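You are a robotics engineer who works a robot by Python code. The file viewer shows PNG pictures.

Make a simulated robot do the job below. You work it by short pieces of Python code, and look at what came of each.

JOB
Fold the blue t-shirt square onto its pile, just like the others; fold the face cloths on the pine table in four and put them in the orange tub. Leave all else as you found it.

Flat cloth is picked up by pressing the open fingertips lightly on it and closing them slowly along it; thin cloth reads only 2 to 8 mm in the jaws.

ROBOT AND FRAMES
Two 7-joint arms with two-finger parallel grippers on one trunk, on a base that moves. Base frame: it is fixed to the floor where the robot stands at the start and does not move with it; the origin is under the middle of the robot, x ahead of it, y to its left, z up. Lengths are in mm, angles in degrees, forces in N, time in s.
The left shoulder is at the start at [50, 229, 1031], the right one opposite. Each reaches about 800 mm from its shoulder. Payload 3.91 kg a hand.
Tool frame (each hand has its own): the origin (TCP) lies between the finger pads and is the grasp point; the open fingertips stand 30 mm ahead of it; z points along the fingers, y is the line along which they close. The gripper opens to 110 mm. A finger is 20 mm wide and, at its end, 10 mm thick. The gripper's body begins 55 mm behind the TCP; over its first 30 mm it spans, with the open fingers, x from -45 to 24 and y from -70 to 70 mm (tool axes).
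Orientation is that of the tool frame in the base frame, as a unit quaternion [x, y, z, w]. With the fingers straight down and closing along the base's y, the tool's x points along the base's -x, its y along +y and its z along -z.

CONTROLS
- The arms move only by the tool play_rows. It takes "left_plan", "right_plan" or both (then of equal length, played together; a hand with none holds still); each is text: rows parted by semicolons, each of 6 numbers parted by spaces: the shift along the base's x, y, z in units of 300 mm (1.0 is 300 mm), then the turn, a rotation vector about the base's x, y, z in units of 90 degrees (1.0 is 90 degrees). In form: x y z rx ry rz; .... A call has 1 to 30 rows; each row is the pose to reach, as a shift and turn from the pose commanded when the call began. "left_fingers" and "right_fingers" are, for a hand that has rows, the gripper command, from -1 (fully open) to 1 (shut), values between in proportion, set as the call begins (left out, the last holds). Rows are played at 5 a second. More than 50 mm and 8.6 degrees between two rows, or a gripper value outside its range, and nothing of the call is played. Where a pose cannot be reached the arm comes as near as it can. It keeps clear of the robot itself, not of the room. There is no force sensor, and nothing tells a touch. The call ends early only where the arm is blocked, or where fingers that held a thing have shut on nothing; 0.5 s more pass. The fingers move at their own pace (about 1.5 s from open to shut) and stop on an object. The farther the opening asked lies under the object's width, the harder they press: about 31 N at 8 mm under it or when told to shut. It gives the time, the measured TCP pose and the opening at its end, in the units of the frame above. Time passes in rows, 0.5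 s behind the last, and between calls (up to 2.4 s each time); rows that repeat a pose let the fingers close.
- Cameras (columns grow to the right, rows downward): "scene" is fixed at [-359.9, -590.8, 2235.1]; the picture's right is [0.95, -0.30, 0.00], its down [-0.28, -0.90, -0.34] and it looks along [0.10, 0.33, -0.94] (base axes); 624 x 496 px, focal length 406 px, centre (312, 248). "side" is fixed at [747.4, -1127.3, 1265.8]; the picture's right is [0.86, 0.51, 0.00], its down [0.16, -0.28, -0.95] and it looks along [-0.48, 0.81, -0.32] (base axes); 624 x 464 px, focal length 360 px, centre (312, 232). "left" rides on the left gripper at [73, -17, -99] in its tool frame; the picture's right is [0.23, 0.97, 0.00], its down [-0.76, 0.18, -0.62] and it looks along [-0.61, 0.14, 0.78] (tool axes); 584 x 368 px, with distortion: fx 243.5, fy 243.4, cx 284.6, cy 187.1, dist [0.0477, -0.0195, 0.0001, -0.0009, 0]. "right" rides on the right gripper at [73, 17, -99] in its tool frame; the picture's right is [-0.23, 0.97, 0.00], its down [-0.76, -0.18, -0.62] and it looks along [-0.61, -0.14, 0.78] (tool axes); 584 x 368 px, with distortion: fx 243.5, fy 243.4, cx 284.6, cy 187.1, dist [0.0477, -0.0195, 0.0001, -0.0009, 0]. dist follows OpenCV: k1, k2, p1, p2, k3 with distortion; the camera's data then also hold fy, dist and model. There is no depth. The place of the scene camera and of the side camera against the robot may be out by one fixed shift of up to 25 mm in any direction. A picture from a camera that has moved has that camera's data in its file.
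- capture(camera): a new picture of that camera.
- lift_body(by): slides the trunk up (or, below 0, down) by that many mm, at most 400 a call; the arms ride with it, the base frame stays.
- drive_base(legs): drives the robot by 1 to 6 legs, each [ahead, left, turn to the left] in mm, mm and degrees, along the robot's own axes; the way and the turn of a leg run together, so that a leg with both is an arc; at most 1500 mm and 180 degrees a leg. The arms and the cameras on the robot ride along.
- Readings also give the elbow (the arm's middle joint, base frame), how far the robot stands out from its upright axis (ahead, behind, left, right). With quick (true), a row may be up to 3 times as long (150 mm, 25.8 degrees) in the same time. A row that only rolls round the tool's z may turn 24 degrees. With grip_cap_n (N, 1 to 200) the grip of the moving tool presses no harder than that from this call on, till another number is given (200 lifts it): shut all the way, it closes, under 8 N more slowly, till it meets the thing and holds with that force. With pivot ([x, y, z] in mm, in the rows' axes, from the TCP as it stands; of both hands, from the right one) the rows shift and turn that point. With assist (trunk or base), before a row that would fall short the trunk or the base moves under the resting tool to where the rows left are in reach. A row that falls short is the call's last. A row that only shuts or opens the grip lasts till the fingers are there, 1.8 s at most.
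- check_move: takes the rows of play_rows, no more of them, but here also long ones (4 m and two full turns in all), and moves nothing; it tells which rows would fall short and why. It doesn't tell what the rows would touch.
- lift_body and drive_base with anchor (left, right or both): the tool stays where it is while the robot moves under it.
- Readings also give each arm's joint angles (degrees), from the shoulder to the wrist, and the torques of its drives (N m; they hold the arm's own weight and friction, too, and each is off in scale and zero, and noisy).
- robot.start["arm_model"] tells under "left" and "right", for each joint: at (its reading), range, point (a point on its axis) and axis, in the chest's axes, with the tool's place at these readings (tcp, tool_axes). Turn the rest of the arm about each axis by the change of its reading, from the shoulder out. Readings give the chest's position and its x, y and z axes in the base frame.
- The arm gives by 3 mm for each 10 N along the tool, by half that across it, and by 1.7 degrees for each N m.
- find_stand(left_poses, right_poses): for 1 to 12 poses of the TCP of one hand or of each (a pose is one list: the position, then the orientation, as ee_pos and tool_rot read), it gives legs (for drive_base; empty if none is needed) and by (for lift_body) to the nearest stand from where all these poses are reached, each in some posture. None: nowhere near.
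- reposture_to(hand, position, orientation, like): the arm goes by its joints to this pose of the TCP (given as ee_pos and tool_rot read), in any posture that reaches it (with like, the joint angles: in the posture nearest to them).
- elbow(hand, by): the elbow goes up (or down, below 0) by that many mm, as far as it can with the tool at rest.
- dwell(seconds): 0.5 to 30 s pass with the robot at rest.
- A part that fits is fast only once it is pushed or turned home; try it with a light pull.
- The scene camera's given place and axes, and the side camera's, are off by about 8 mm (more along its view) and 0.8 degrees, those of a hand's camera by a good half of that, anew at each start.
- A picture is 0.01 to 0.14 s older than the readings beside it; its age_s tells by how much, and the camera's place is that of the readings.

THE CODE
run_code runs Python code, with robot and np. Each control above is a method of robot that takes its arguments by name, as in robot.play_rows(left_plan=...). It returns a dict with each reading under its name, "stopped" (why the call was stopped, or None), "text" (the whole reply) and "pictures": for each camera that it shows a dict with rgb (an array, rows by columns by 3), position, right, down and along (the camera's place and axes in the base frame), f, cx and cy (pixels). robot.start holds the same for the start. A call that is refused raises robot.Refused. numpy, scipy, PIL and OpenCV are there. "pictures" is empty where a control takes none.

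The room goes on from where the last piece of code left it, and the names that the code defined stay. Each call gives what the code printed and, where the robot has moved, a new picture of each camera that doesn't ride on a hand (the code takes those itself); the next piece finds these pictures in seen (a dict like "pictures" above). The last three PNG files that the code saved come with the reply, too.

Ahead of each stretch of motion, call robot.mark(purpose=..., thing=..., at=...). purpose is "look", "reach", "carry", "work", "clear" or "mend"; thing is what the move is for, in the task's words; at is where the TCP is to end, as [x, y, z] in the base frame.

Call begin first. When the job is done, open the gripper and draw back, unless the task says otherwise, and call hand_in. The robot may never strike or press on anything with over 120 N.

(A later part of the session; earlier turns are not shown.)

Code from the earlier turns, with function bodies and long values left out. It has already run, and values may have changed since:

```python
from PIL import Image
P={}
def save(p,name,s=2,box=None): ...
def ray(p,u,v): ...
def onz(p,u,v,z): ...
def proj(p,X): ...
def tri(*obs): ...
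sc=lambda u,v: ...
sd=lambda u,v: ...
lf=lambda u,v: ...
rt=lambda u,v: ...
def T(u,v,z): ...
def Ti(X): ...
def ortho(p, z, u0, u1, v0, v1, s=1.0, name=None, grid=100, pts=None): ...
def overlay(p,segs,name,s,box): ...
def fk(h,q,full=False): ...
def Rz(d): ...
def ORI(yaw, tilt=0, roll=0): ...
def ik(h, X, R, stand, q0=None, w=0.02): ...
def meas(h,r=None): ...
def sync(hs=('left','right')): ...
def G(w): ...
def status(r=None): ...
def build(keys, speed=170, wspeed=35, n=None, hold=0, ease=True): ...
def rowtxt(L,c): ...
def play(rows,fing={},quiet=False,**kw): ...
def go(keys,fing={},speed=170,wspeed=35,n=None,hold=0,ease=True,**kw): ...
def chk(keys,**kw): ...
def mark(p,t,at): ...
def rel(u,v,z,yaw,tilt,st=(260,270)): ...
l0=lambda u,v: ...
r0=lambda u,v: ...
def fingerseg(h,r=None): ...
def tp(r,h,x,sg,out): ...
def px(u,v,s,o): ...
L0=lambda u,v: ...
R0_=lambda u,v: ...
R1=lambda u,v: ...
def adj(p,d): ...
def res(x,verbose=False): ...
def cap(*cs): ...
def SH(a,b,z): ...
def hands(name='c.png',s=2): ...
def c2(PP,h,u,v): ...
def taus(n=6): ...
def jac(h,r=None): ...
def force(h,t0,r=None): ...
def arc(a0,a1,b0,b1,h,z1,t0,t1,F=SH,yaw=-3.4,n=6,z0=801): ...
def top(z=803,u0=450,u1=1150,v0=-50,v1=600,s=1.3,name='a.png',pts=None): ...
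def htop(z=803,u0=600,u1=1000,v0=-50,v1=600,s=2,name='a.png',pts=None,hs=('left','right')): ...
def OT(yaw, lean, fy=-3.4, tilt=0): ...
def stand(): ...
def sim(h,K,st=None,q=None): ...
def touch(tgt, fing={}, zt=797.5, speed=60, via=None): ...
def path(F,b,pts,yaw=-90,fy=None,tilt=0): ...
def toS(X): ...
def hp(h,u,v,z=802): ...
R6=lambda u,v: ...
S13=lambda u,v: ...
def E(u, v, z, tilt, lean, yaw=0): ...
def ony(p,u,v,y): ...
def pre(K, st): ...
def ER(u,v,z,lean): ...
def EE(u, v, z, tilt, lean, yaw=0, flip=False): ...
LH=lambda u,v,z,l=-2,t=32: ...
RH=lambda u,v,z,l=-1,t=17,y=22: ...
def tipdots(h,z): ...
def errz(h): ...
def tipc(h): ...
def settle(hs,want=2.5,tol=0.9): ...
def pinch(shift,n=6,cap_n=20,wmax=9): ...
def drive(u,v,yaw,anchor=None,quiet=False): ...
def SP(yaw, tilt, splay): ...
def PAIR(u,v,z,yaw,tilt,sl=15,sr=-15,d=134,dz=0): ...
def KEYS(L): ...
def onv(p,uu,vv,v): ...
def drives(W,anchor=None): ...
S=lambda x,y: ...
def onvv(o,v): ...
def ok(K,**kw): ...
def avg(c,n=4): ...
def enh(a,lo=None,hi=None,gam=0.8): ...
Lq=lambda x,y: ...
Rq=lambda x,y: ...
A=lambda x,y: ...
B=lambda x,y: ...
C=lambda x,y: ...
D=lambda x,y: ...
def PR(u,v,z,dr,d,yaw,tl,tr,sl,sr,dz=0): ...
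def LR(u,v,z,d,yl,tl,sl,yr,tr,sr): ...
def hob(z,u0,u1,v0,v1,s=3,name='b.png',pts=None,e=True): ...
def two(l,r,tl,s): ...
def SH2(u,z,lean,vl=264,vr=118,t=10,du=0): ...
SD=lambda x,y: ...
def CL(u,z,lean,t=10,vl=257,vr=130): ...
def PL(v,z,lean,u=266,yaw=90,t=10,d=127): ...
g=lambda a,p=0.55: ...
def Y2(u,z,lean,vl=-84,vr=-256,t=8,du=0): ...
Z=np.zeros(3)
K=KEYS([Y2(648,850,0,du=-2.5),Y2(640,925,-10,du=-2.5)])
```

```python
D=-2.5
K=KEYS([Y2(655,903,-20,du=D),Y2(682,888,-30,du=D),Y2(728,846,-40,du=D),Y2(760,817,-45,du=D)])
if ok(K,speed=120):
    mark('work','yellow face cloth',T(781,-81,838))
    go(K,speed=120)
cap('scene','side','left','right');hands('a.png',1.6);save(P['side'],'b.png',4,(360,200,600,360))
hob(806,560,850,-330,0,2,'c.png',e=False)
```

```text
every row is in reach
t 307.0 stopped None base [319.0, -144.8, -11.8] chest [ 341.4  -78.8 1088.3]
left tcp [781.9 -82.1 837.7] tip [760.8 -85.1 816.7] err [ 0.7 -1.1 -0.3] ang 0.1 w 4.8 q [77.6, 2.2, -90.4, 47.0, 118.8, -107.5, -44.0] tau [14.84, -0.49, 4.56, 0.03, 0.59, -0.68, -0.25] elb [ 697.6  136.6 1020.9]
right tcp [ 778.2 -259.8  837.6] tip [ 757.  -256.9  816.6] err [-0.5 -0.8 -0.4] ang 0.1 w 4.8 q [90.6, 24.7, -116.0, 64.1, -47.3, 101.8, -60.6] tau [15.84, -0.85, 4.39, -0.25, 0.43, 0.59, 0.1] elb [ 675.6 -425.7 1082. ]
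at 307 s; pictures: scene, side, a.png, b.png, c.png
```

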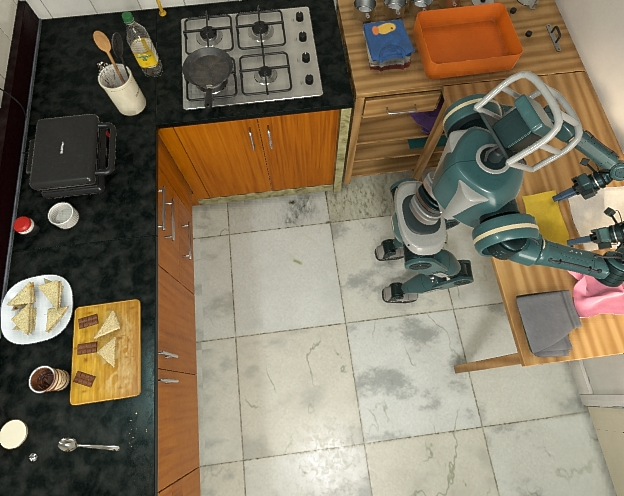

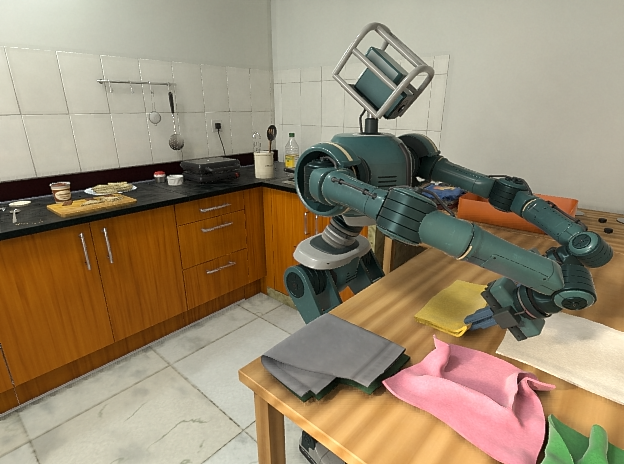

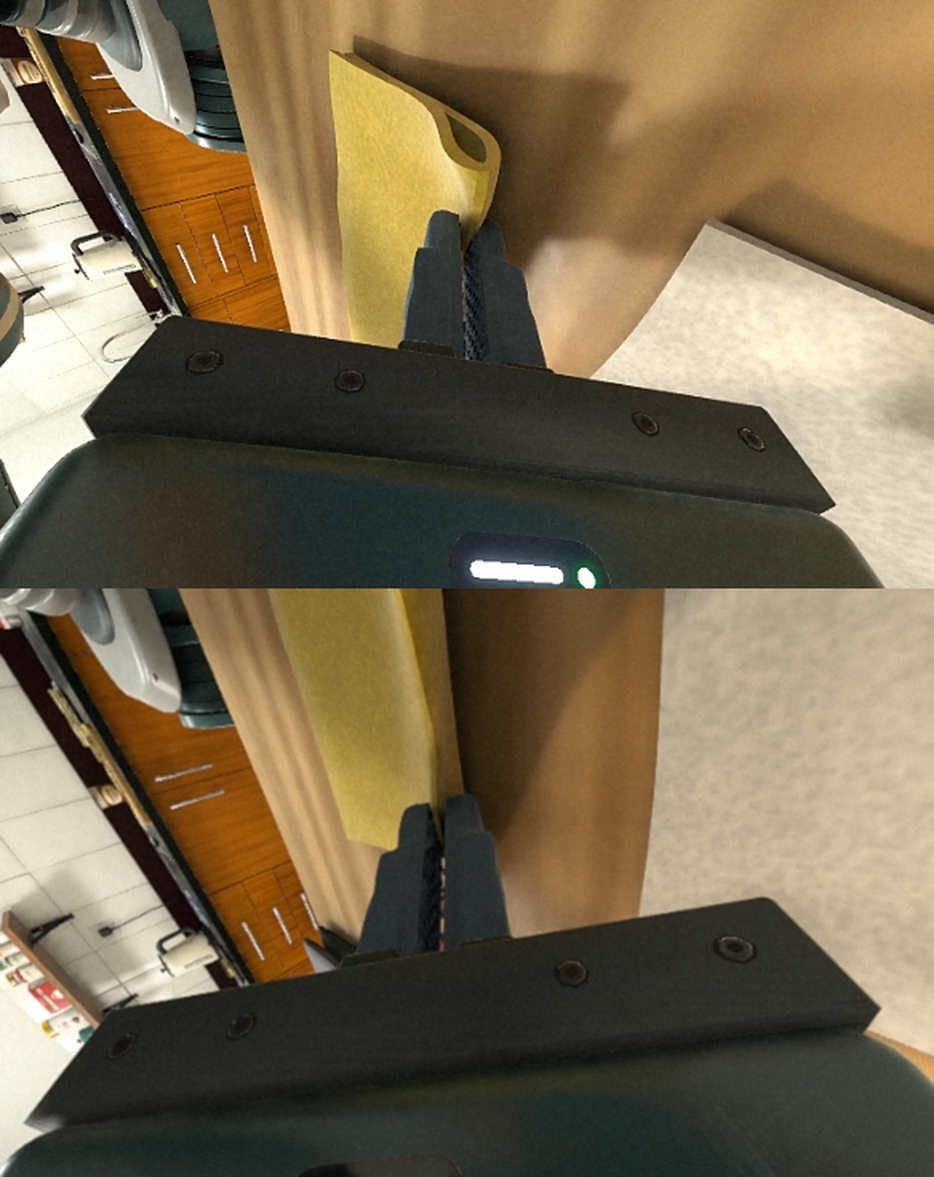

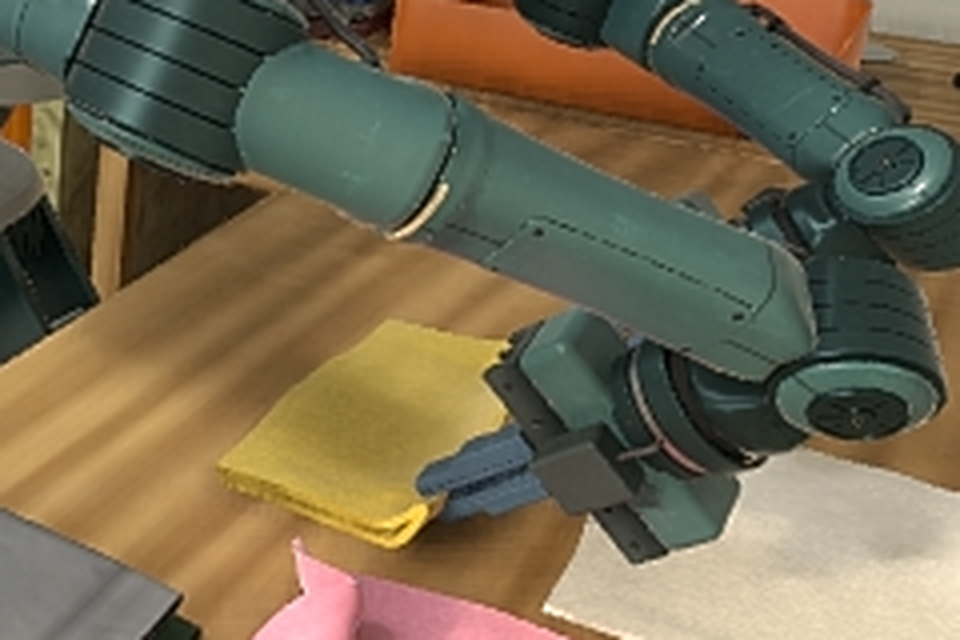

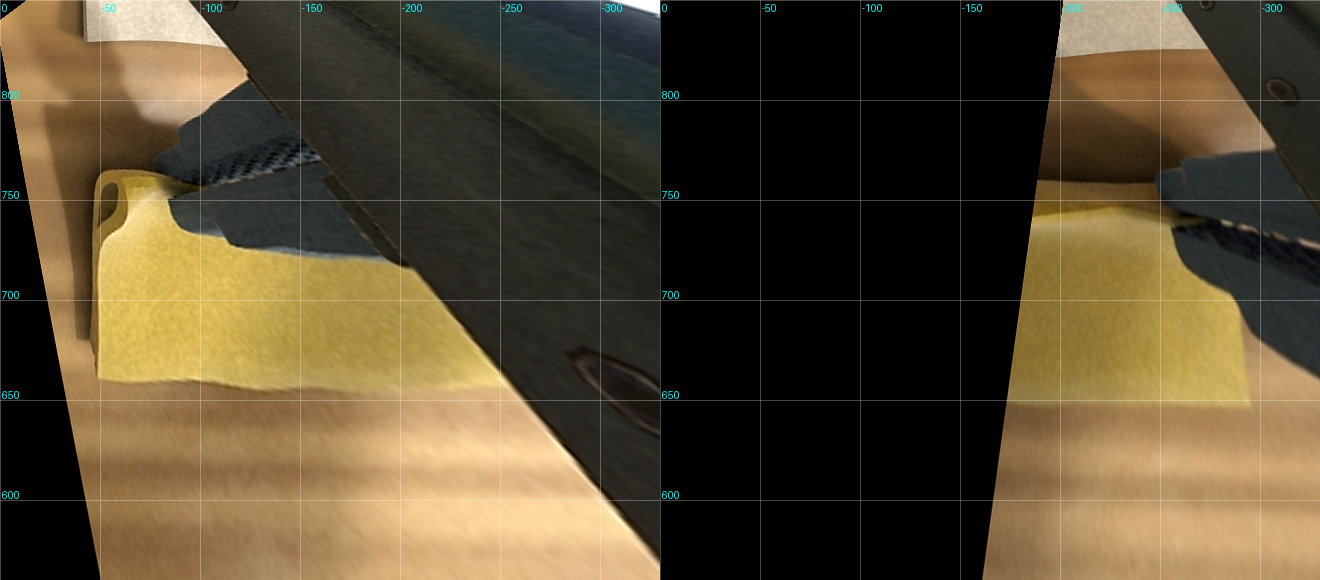

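```python
K1=KEYS([Y2(763,818,-45,du=D),Y2(785,838,-42,du=D)])
K2={'left':[(T(790,-95,880),SP(-75,10,25)),(T(745,-150,895),SP(-30,13,8)),(T(712,-169,865),SP(0,15,0))],
    'right':[(T(825,-258,875),SP(-90,-8,28)),(T(890,-258,895),SP(-90,-8,10)),(T(938,-256,880),SP(-90,-8,0))]}
KK={h:K1[h]+K2[h] for h in K1}
if ok(KK):
    mark('clear','yellow face cloth',T(806,-81,860))
    go(KEYS([Y2(761,817.5,-45,du=D)]),{'left':20,'right':20},n=1,quiet=True)
    go({h:K1[h][1:] for h in K1},n=2,quiet=True)
    mark('reach','yellow face cloth',T(704,-169,894))
    go(K2,{'left':56,'right':44},speed=200,wspeed=42)
cap('scene','side','left','right');hands('a.png',1.6);save(P['side'],'b.png',4,(360,200,600,360))
hob(806,580,1130,-340,0,1.8,'c.png',e=False)
```

```text
every row is in reach
t 312.3 stopped None base [319.1, -144.8, -11.8] chest [ 341.3  -78.6 1088.7]
left tcp [ 705.1 -170.1  894. ] tip [ 712.8 -170.   865. ] err [ 0.9 -1.1  0. ] ang 0.3 w 55.8 q [104.5, -1.9, -104.1, 102.3, 86.7, -76.7, 105.5] tau [11.17, 2.18, 6.33, -1.63, -0.17, -0.1, -0.26] elb [ 694.7  115.7 1161. ]
right tcp [ 938.2 -261.   909.9] tip [ 938.1 -256.7  880.2] err [ 0.2 -0.8  0.2] ang 0.3 w 43.5 q [102.0, 23.8, -113.3, 58.7, -63.5, 76.6, -61.4] tau [16.34, -1.15, 4.64, -0.93, 0.25, 0.06, 0.13] elb [ 672.7 -420.6 1141. ]
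at 312 s; pictures: scene, side, a.png, b.png, c.png
```

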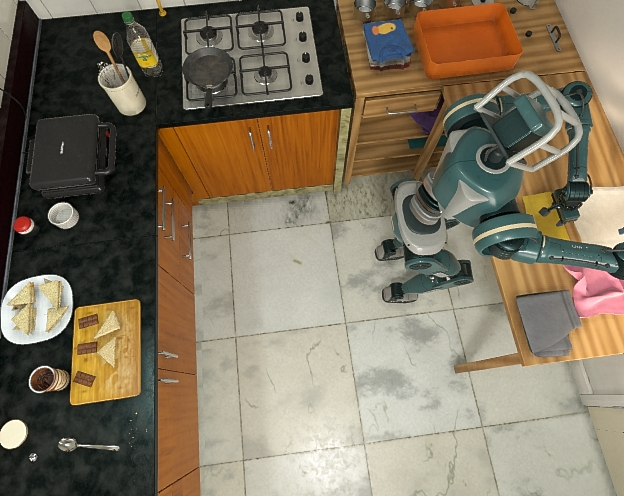

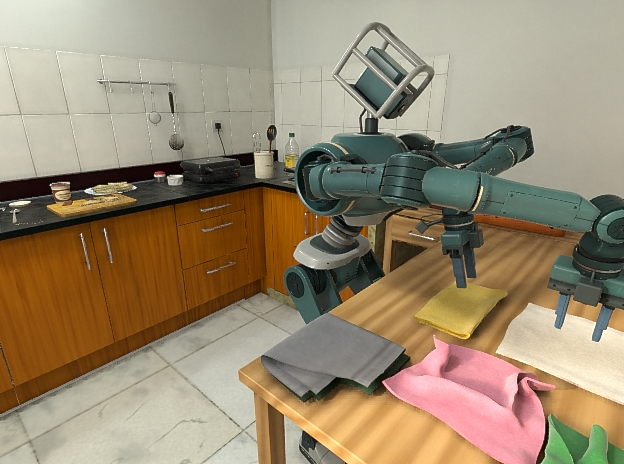

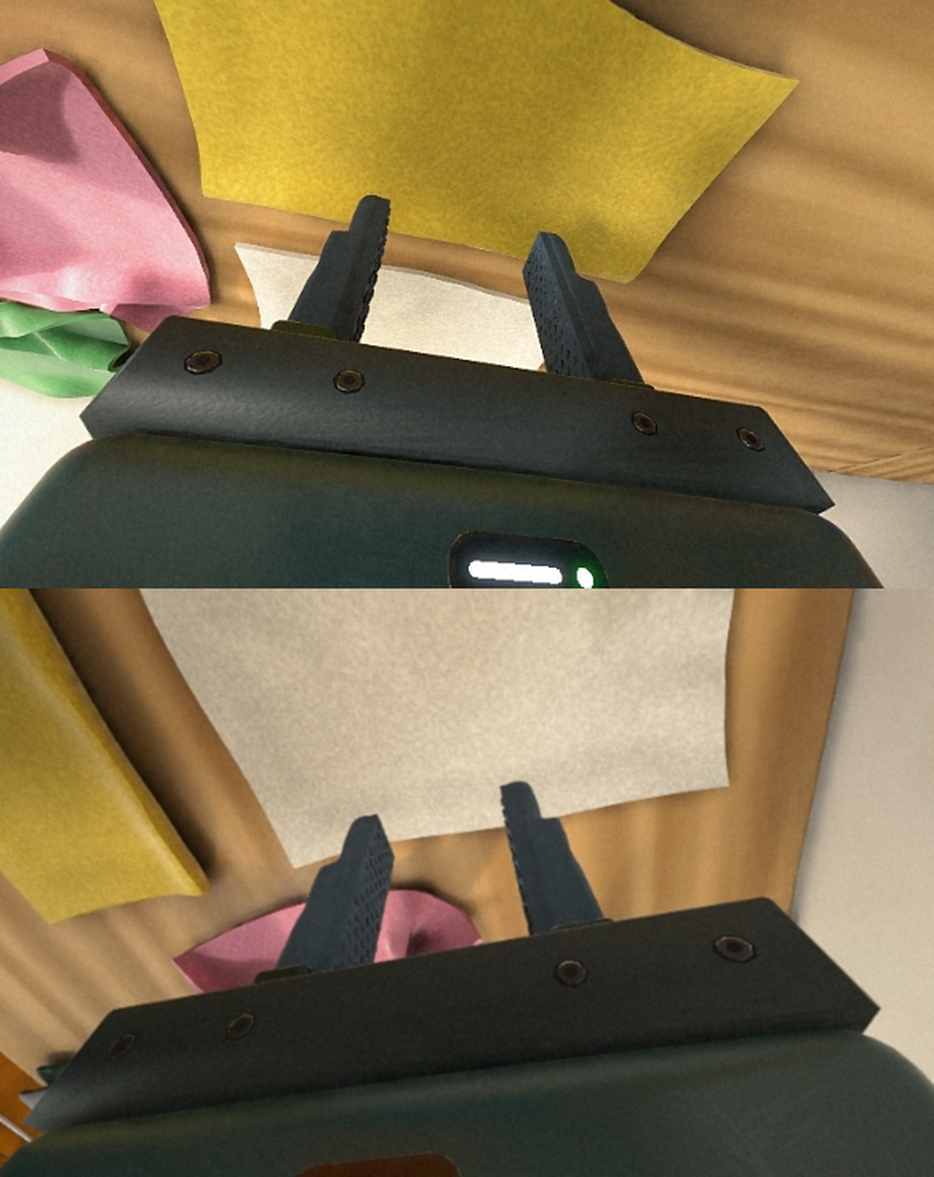

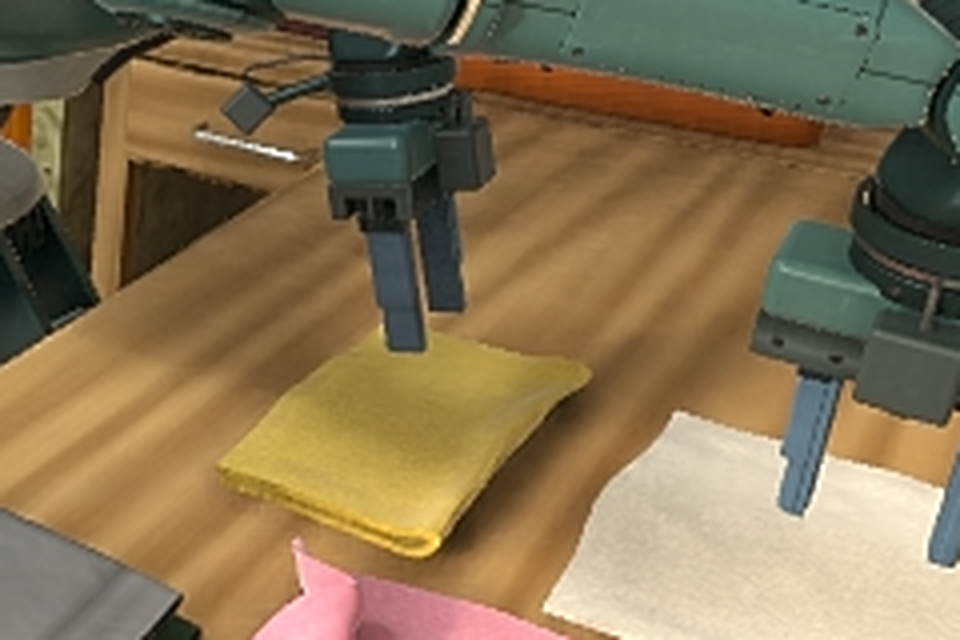

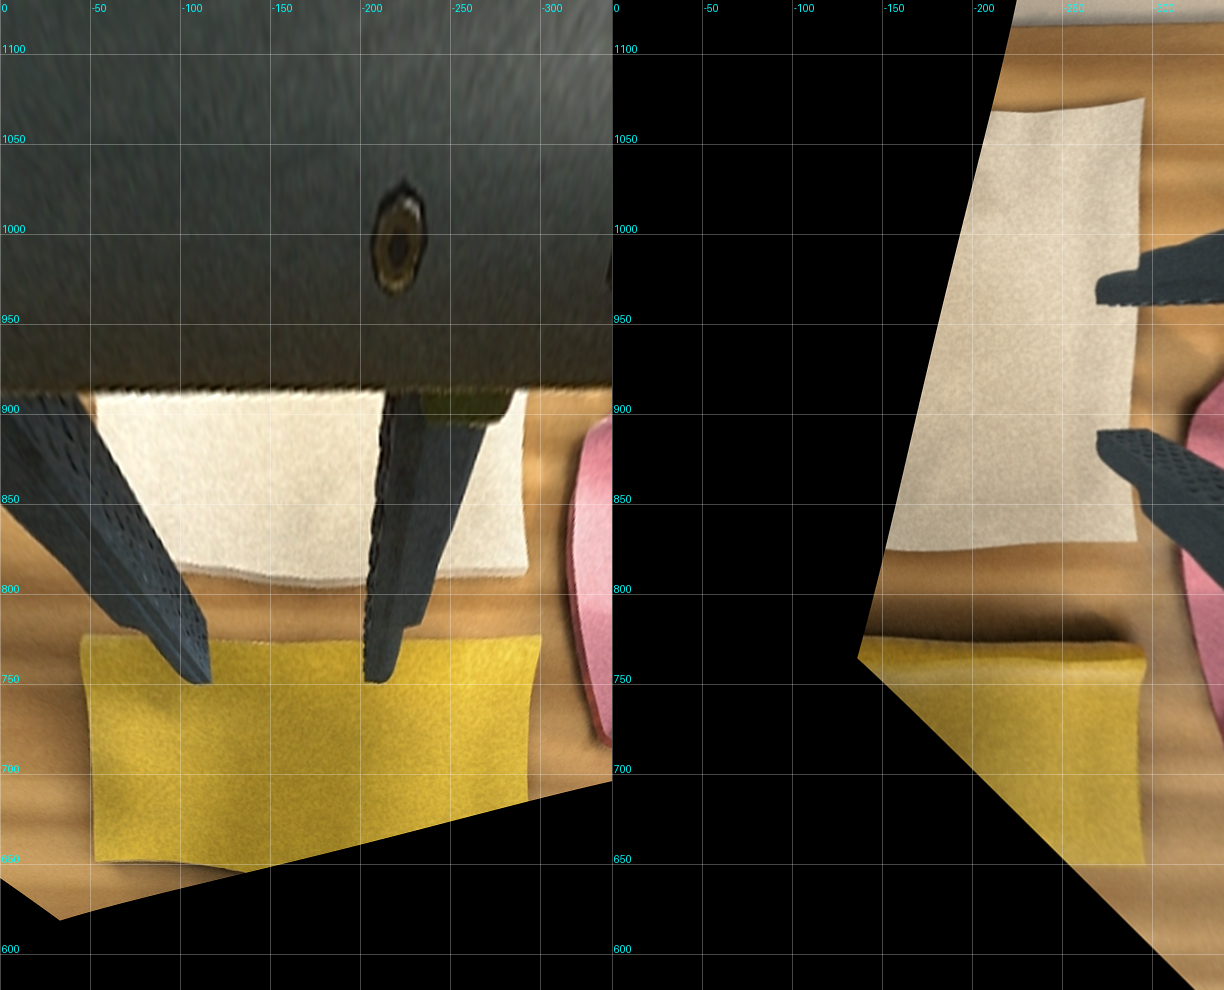

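```python
avg('scene',3)
a=ortho(P['scene'],805,350,870,500,920,1.8,None,50);b=ortho(P['scene'],888,350,870,500,920,1.8,None,50)
Image.fromarray(np.hstack([np.array(a),np.array(b)])).save('a.png')
def TB(u,v,z,lean,t=15,yaw=90): return (T(u,v,z),SP(yaw,t,lean))
K=[(T(712,-171,803),SP(0,15,0)),(T(715,-165,925),SP(0,15,0)),(T(790,150,1000),SP(35,15,0)),(T(790,480,1030),SP(75,15,0)),TB(770,645,1020,0),TB(770,645,925,10),TB(755,645,903,20),TB(728,645,888,28),TB(682,645,848,33),TB(650,645,820,35)]
ok({'left':K});sim('left',K)
```

```text
every row is in reach
left [ 712. -171.  803.] [  98.   -4. -110.  101.   79.  -72.  109.] 0.0 0.0 [ 699.4  104.7 1127.1]
left [ 715. -165.  925.] [109.   1. -97. 102.  92. -82. 102.] 0.0 0.0 [ 688.5  130.1 1186.9]
left [ 790.  150. 1000.] [ 118.   50. -100.  113.   96.  -96.   96.] 0.0 0.0 [ 587.5  373.1 1185.2]
left [ 790.  480. 1030.] [ 123.   73. -105.   80.   81. -106.   77.] 0.0 0.0 [ 491.5  439.5 1143.9]
left [ 770.  645. 1020.] [ 119.   65. -108.   34.   77.  -97.   56.] 0.0 0.0 [ 533.   419.4 1156.2]
left [770. 645. 925.] [ 113.   80. -110.   57.   82.  -79.   66.] 0.0 0.0 [ 465.6  451.3 1109.7]
left [755. 645. 903.] [ 113.   92. -110.   69.   82.  -69.   66.] 0.0 0.0 [ 409.9  459.9 1086.2]
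left [728. 645. 888.] [ 114.  102. -110.   77.   83.  -61.   63.] 0.0 0.0 [ 357.7  457.  1062.8]
left [682. 645. 848.] [ 115.  114. -113.   83.   85.  -53.   57.] 0.0 0.0 [ 304.6  442.5 1036.8]
left [650. 645. 820.] [ 116.  120. -116.   85.   86.  -49.   51.] 0.0 0.0 [ 276.8  429.  1020.6]
at 312 s; pictures: scene, side, a.png
```

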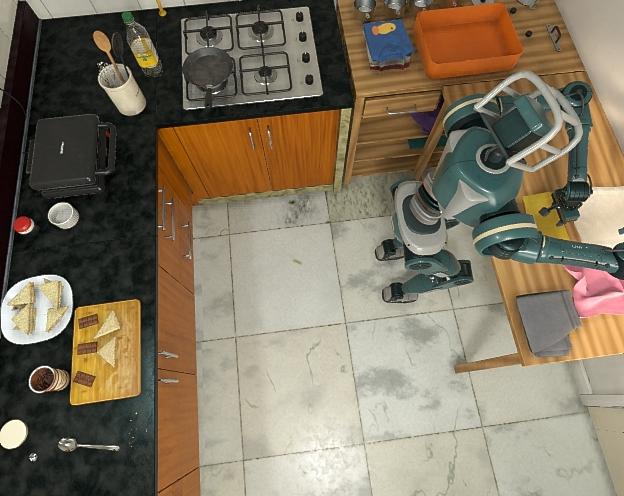

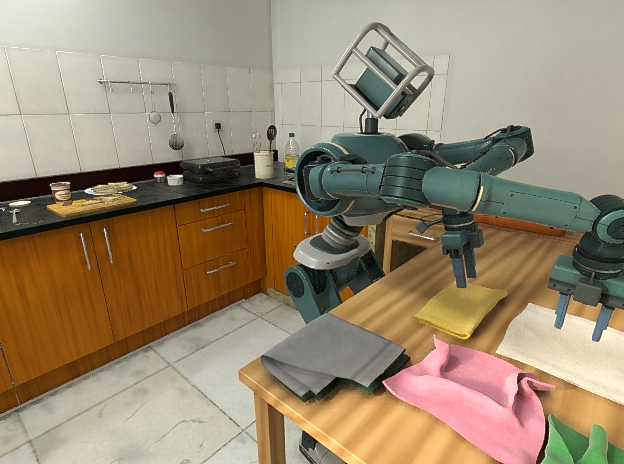

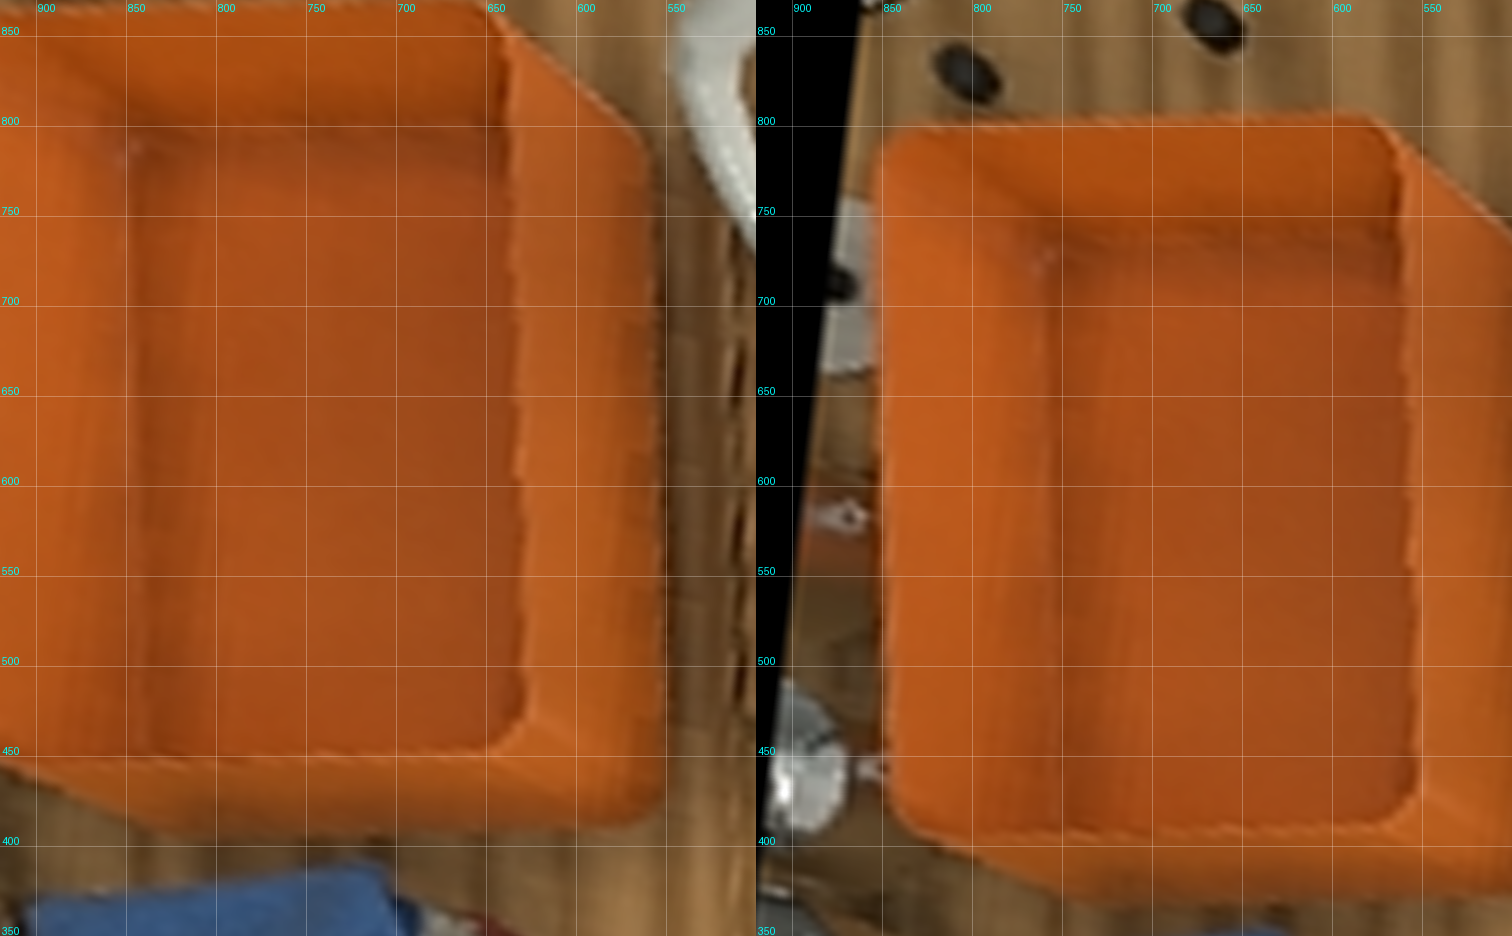

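```python
K=[(T(712,-171,803),SP(0,4,0)),(T(715,-165,925),SP(0,4,0)),(T(770,150,1000),SP(35,4,5)),(T(760,470,1025),SP(75,4,12)),TB(750,635,1010,18,4),TB(778,635,925,20,4),TB(765,635,903,24,4),TB(738,635,888,28,4),TB(692,635,848,32,4),TB(660,635,822,33,4)]
if ok({'left':K}):
    mark('reach','yellow face cloth',T(710,-171,833))
    go({'left':[(T(711,-170.5,830),SP(0,4,0)),(T(711,-170.5,802),SP(0,4,0))]},speed=110,quiet=True);print(errz('left'))
    settle(['left'],2.6)
    cap('left','side');hob(806,600,830,-340,0,2,'c.png',e=False)
```

```text
every row is in reach
1.7730784922054
press {'left': np.float64(1.8)}
at 313 s; pictures: scene, side, c.png
```

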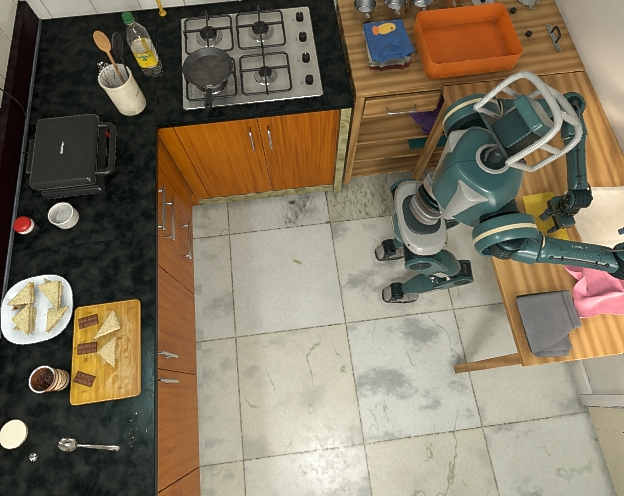

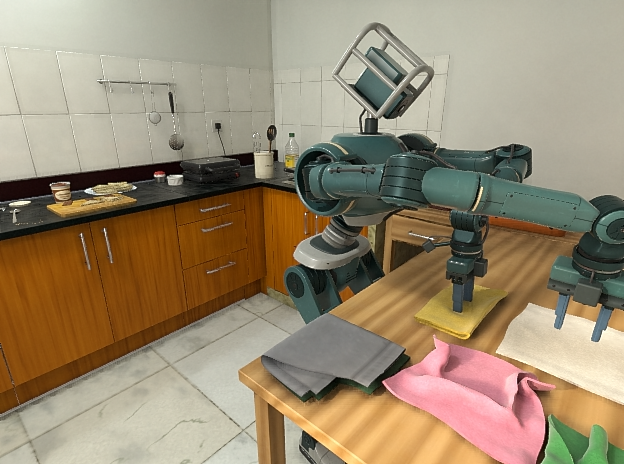

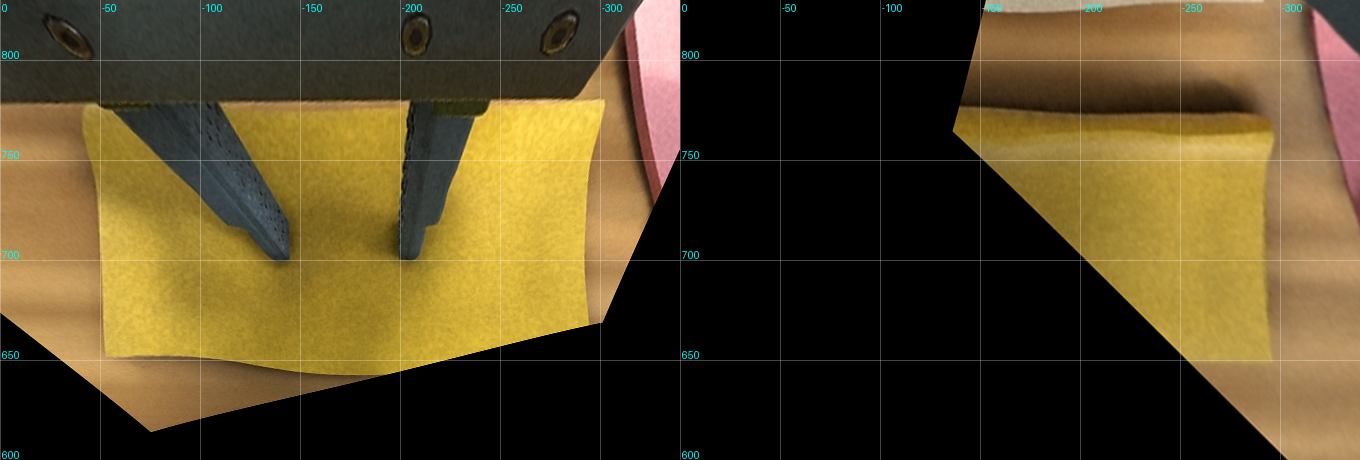

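```python
mark('work','yellow face cloth',T(709,-171,833))
pinch({'left':np.array([0,0,-0.7])},n=5,cap_n=20,wmax=14)
cap('scene','side','left','right');hands('a.png',1.6);save(P['side'],'b.png',5,(390,250,550,360))
```

```text
w {'left': 11.6} 316.4
at 316 s; pictures: scene, side, a.png, b.png
```

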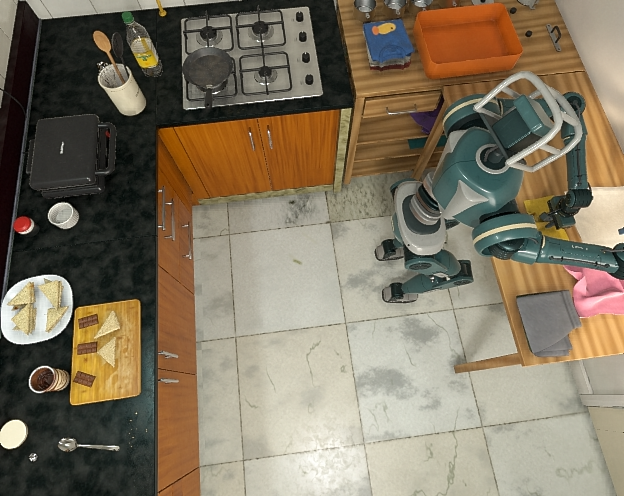

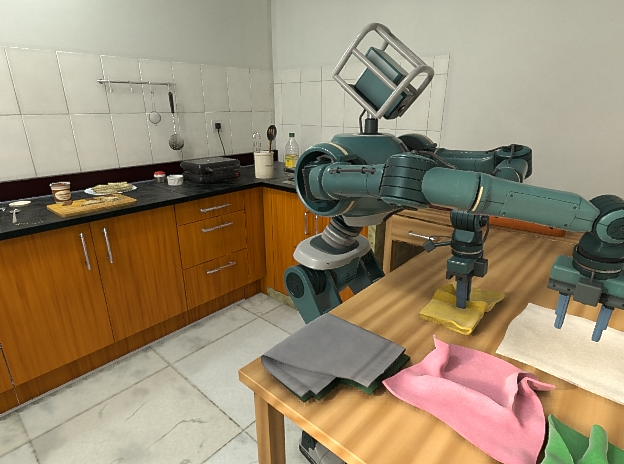

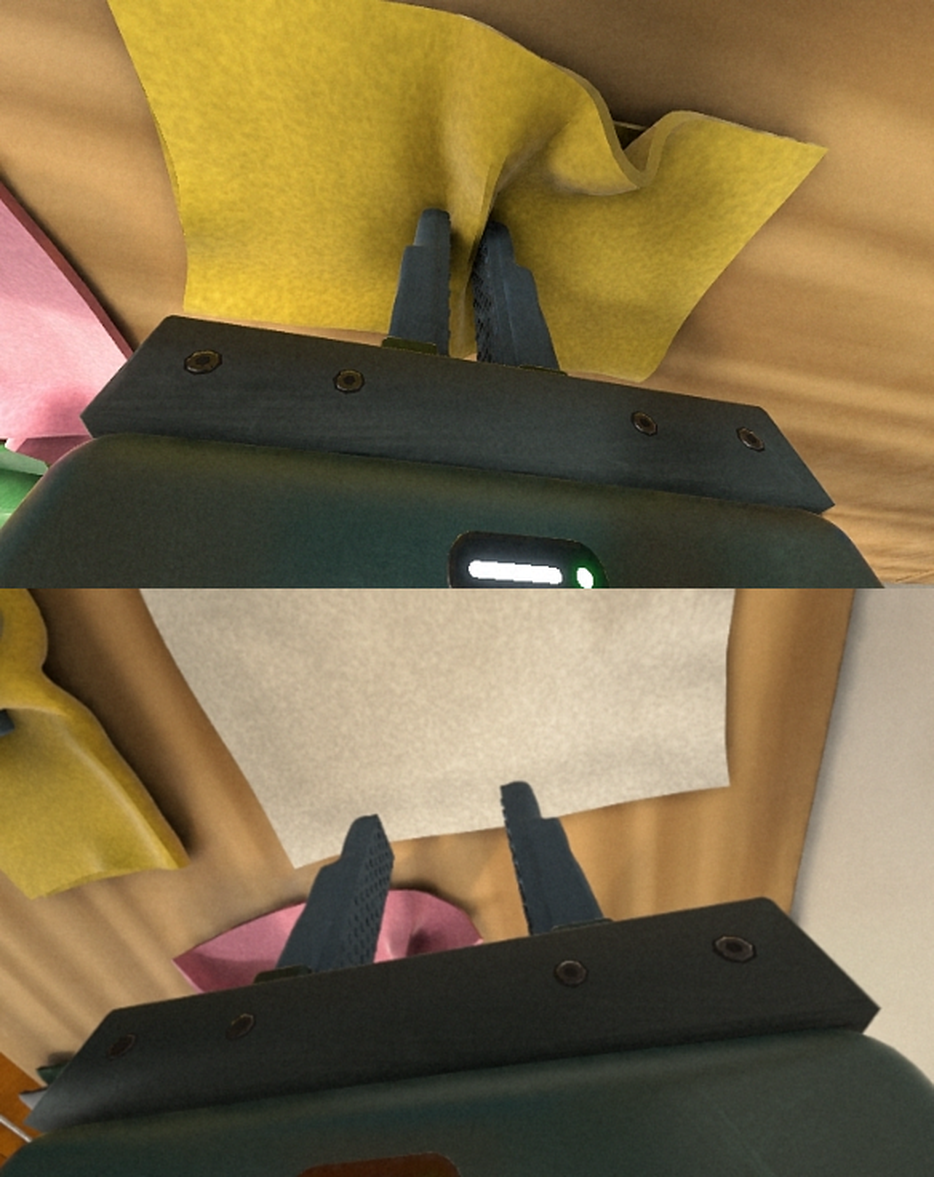

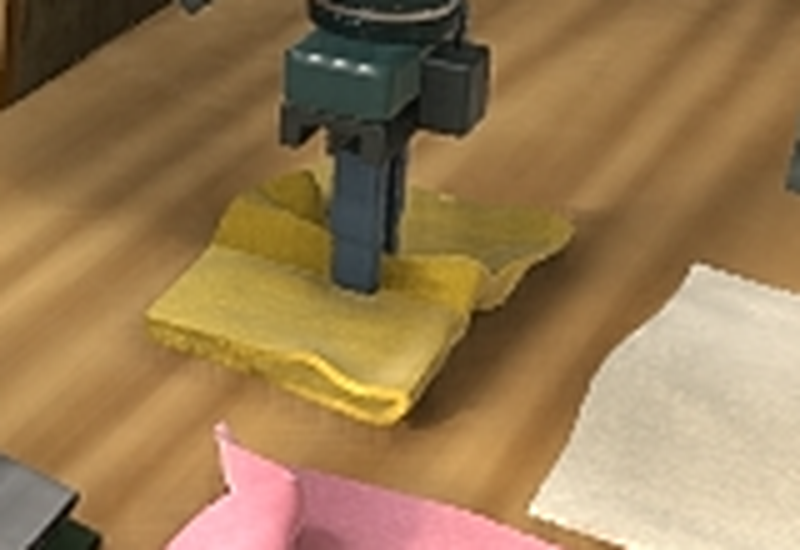

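```python
mark('carry','yellow face cloth',T(718,-140,975))
go({'left':[(T(711,-170,870),SP(0,4,0)),(T(720,-140,945),SP(3,4,0))]},speed=130)
cap('scene','side','left','right');hands('a.png',1.6);save(P['side'],'b.png',5,(390,200,550,340))
```

```text
t 318.5 stopped None base [319.1, -144.8, -11.8] chest [ 341.3  -78.7 1088.3]
left tcp [ 718.4 -140.9  974.7] tip [ 720.2 -140.8  944.8] err [ 0.5 -0.8 -0.2] ang 0.5 w 10.5 q [108.3, 6.0, -94.8, 97.2, 104.1, -85.3, 93.6] tau [12.08, 2.13, 6.32, -2.32, 0.02, -0.15, -0.17] elb [ 689.5  158.6 1183.8]
right tcp [ 938.4 -261.1  909.6] tip [ 938.2 -256.8  879.9] err [ 0.4 -0.9 -0.1] ang 0.3 w 43.5 q [102.0, 23.8, -113.4, 58.7, -63.5, 76.6, -61.4] tau [16.58, -1.14, 4.41, -1.33, 0.27, 0.1, 0.1] elb [ 672.6 -420.4 1140.9]
at 319 s; pictures: scene, side, a.png, b.png
```

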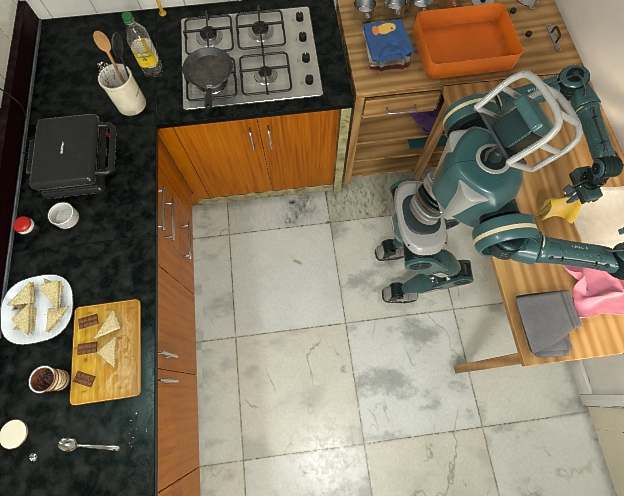

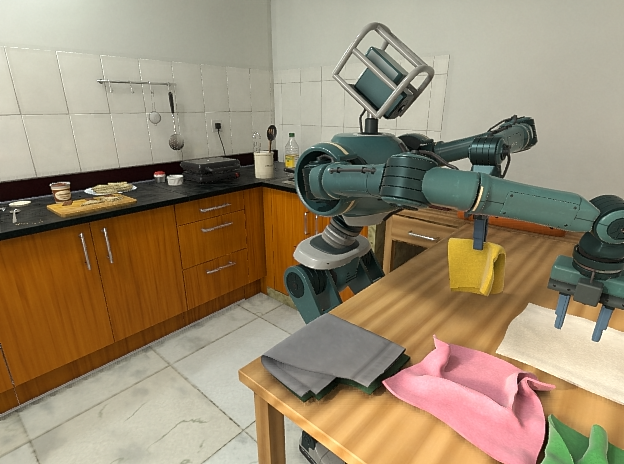

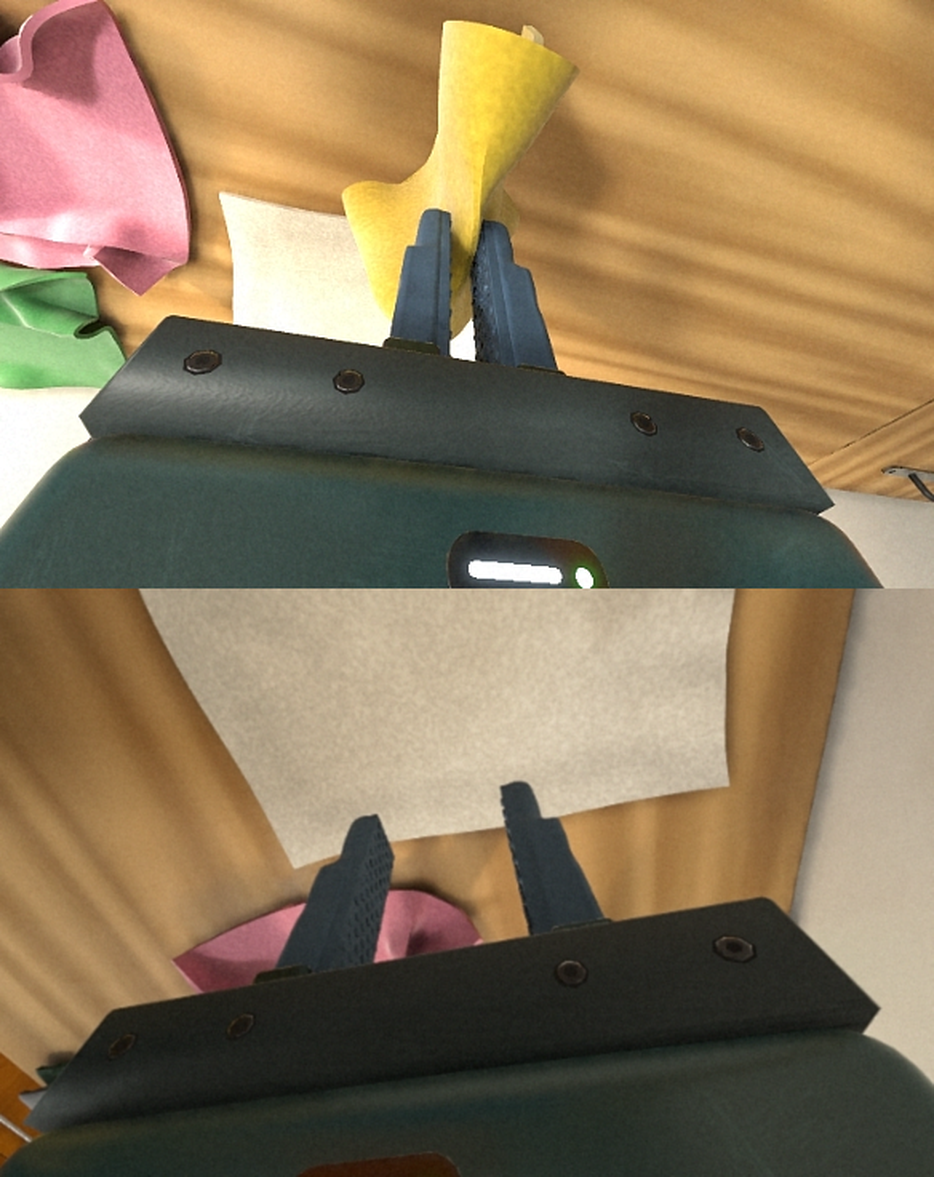

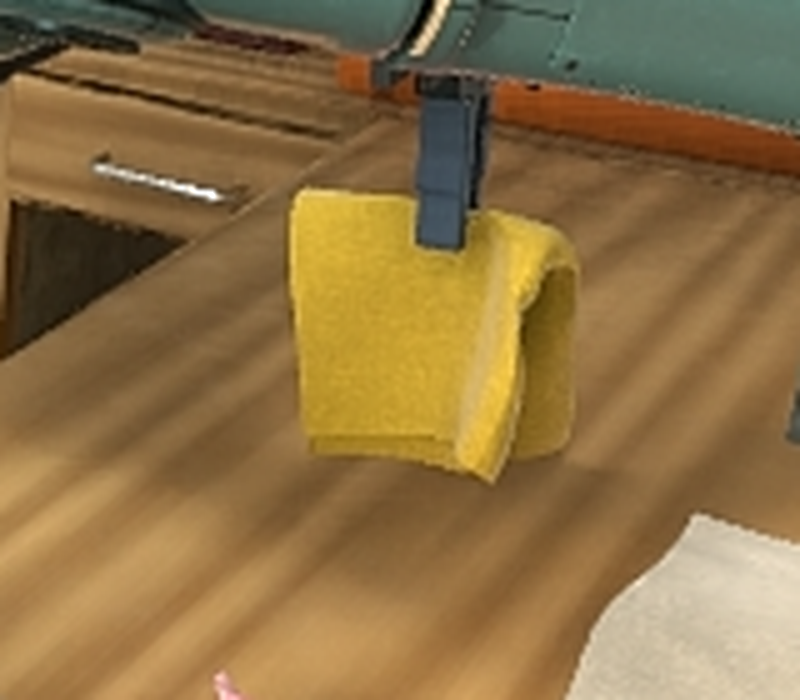

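```python
K=[(T(765,150,1005),SP(35,4,5)),(T(750,470,1030),SP(75,4,12)),TB(735,630,1022,16,4),TB(738,642,965,18,4)]
if ok({'left':K}):
    mark('carry','yellow face cloth',T(729,640,994))
    go({'left':K},speed=260,wspeed=45)
cap('scene','side','left');save(P['left'],'a.png',2);save(P['scene'],'b.png',5,(400,0,560,120))
a=ortho(P['left'],805,350,870,500,920,1.5,None,50);b=ortho(P['left'],888,350,870,500,920,1.5,None,50)
Image.fromarray(np.hstack([np.array(a),np.array(b)])).save('c.png')
```

```text
every row is in reach
t 327.6 stopped None base [319.1, -144.8, -11.8] chest [ 341.3  -78.6 1088.6]
left tcp [729.1 639.  993. ] tip [738.4 641.  964.5] err [ 0.3 -1.1 -0.5] ang 0.3 w 8.2 q [114.1, 87.2, -97.2, 56.2, 87.3, -87.1, 58.5] tau [6.36, -6.1, 5.59, 0.28, 0.21, 0.22, -0.17] elb [ 431.5  457.7 1101. ]
right tcp [ 938.2 -261.   909.5] tip [ 938.1 -256.7  879.8] err [ 0.2 -0.8 -0.2] ang 0.3 w 43.5 q [102.0, 23.8, -113.4, 58.7, -63.5, 76.6, -61.4] tau [16.48, -1.64, 4.8, -1.46, 0.23, 0.03, 0.09] elb [ 672.6 -420.4 1140.9]
at 328 s; pictures: scene, side, a.png, b.png, c.png
```

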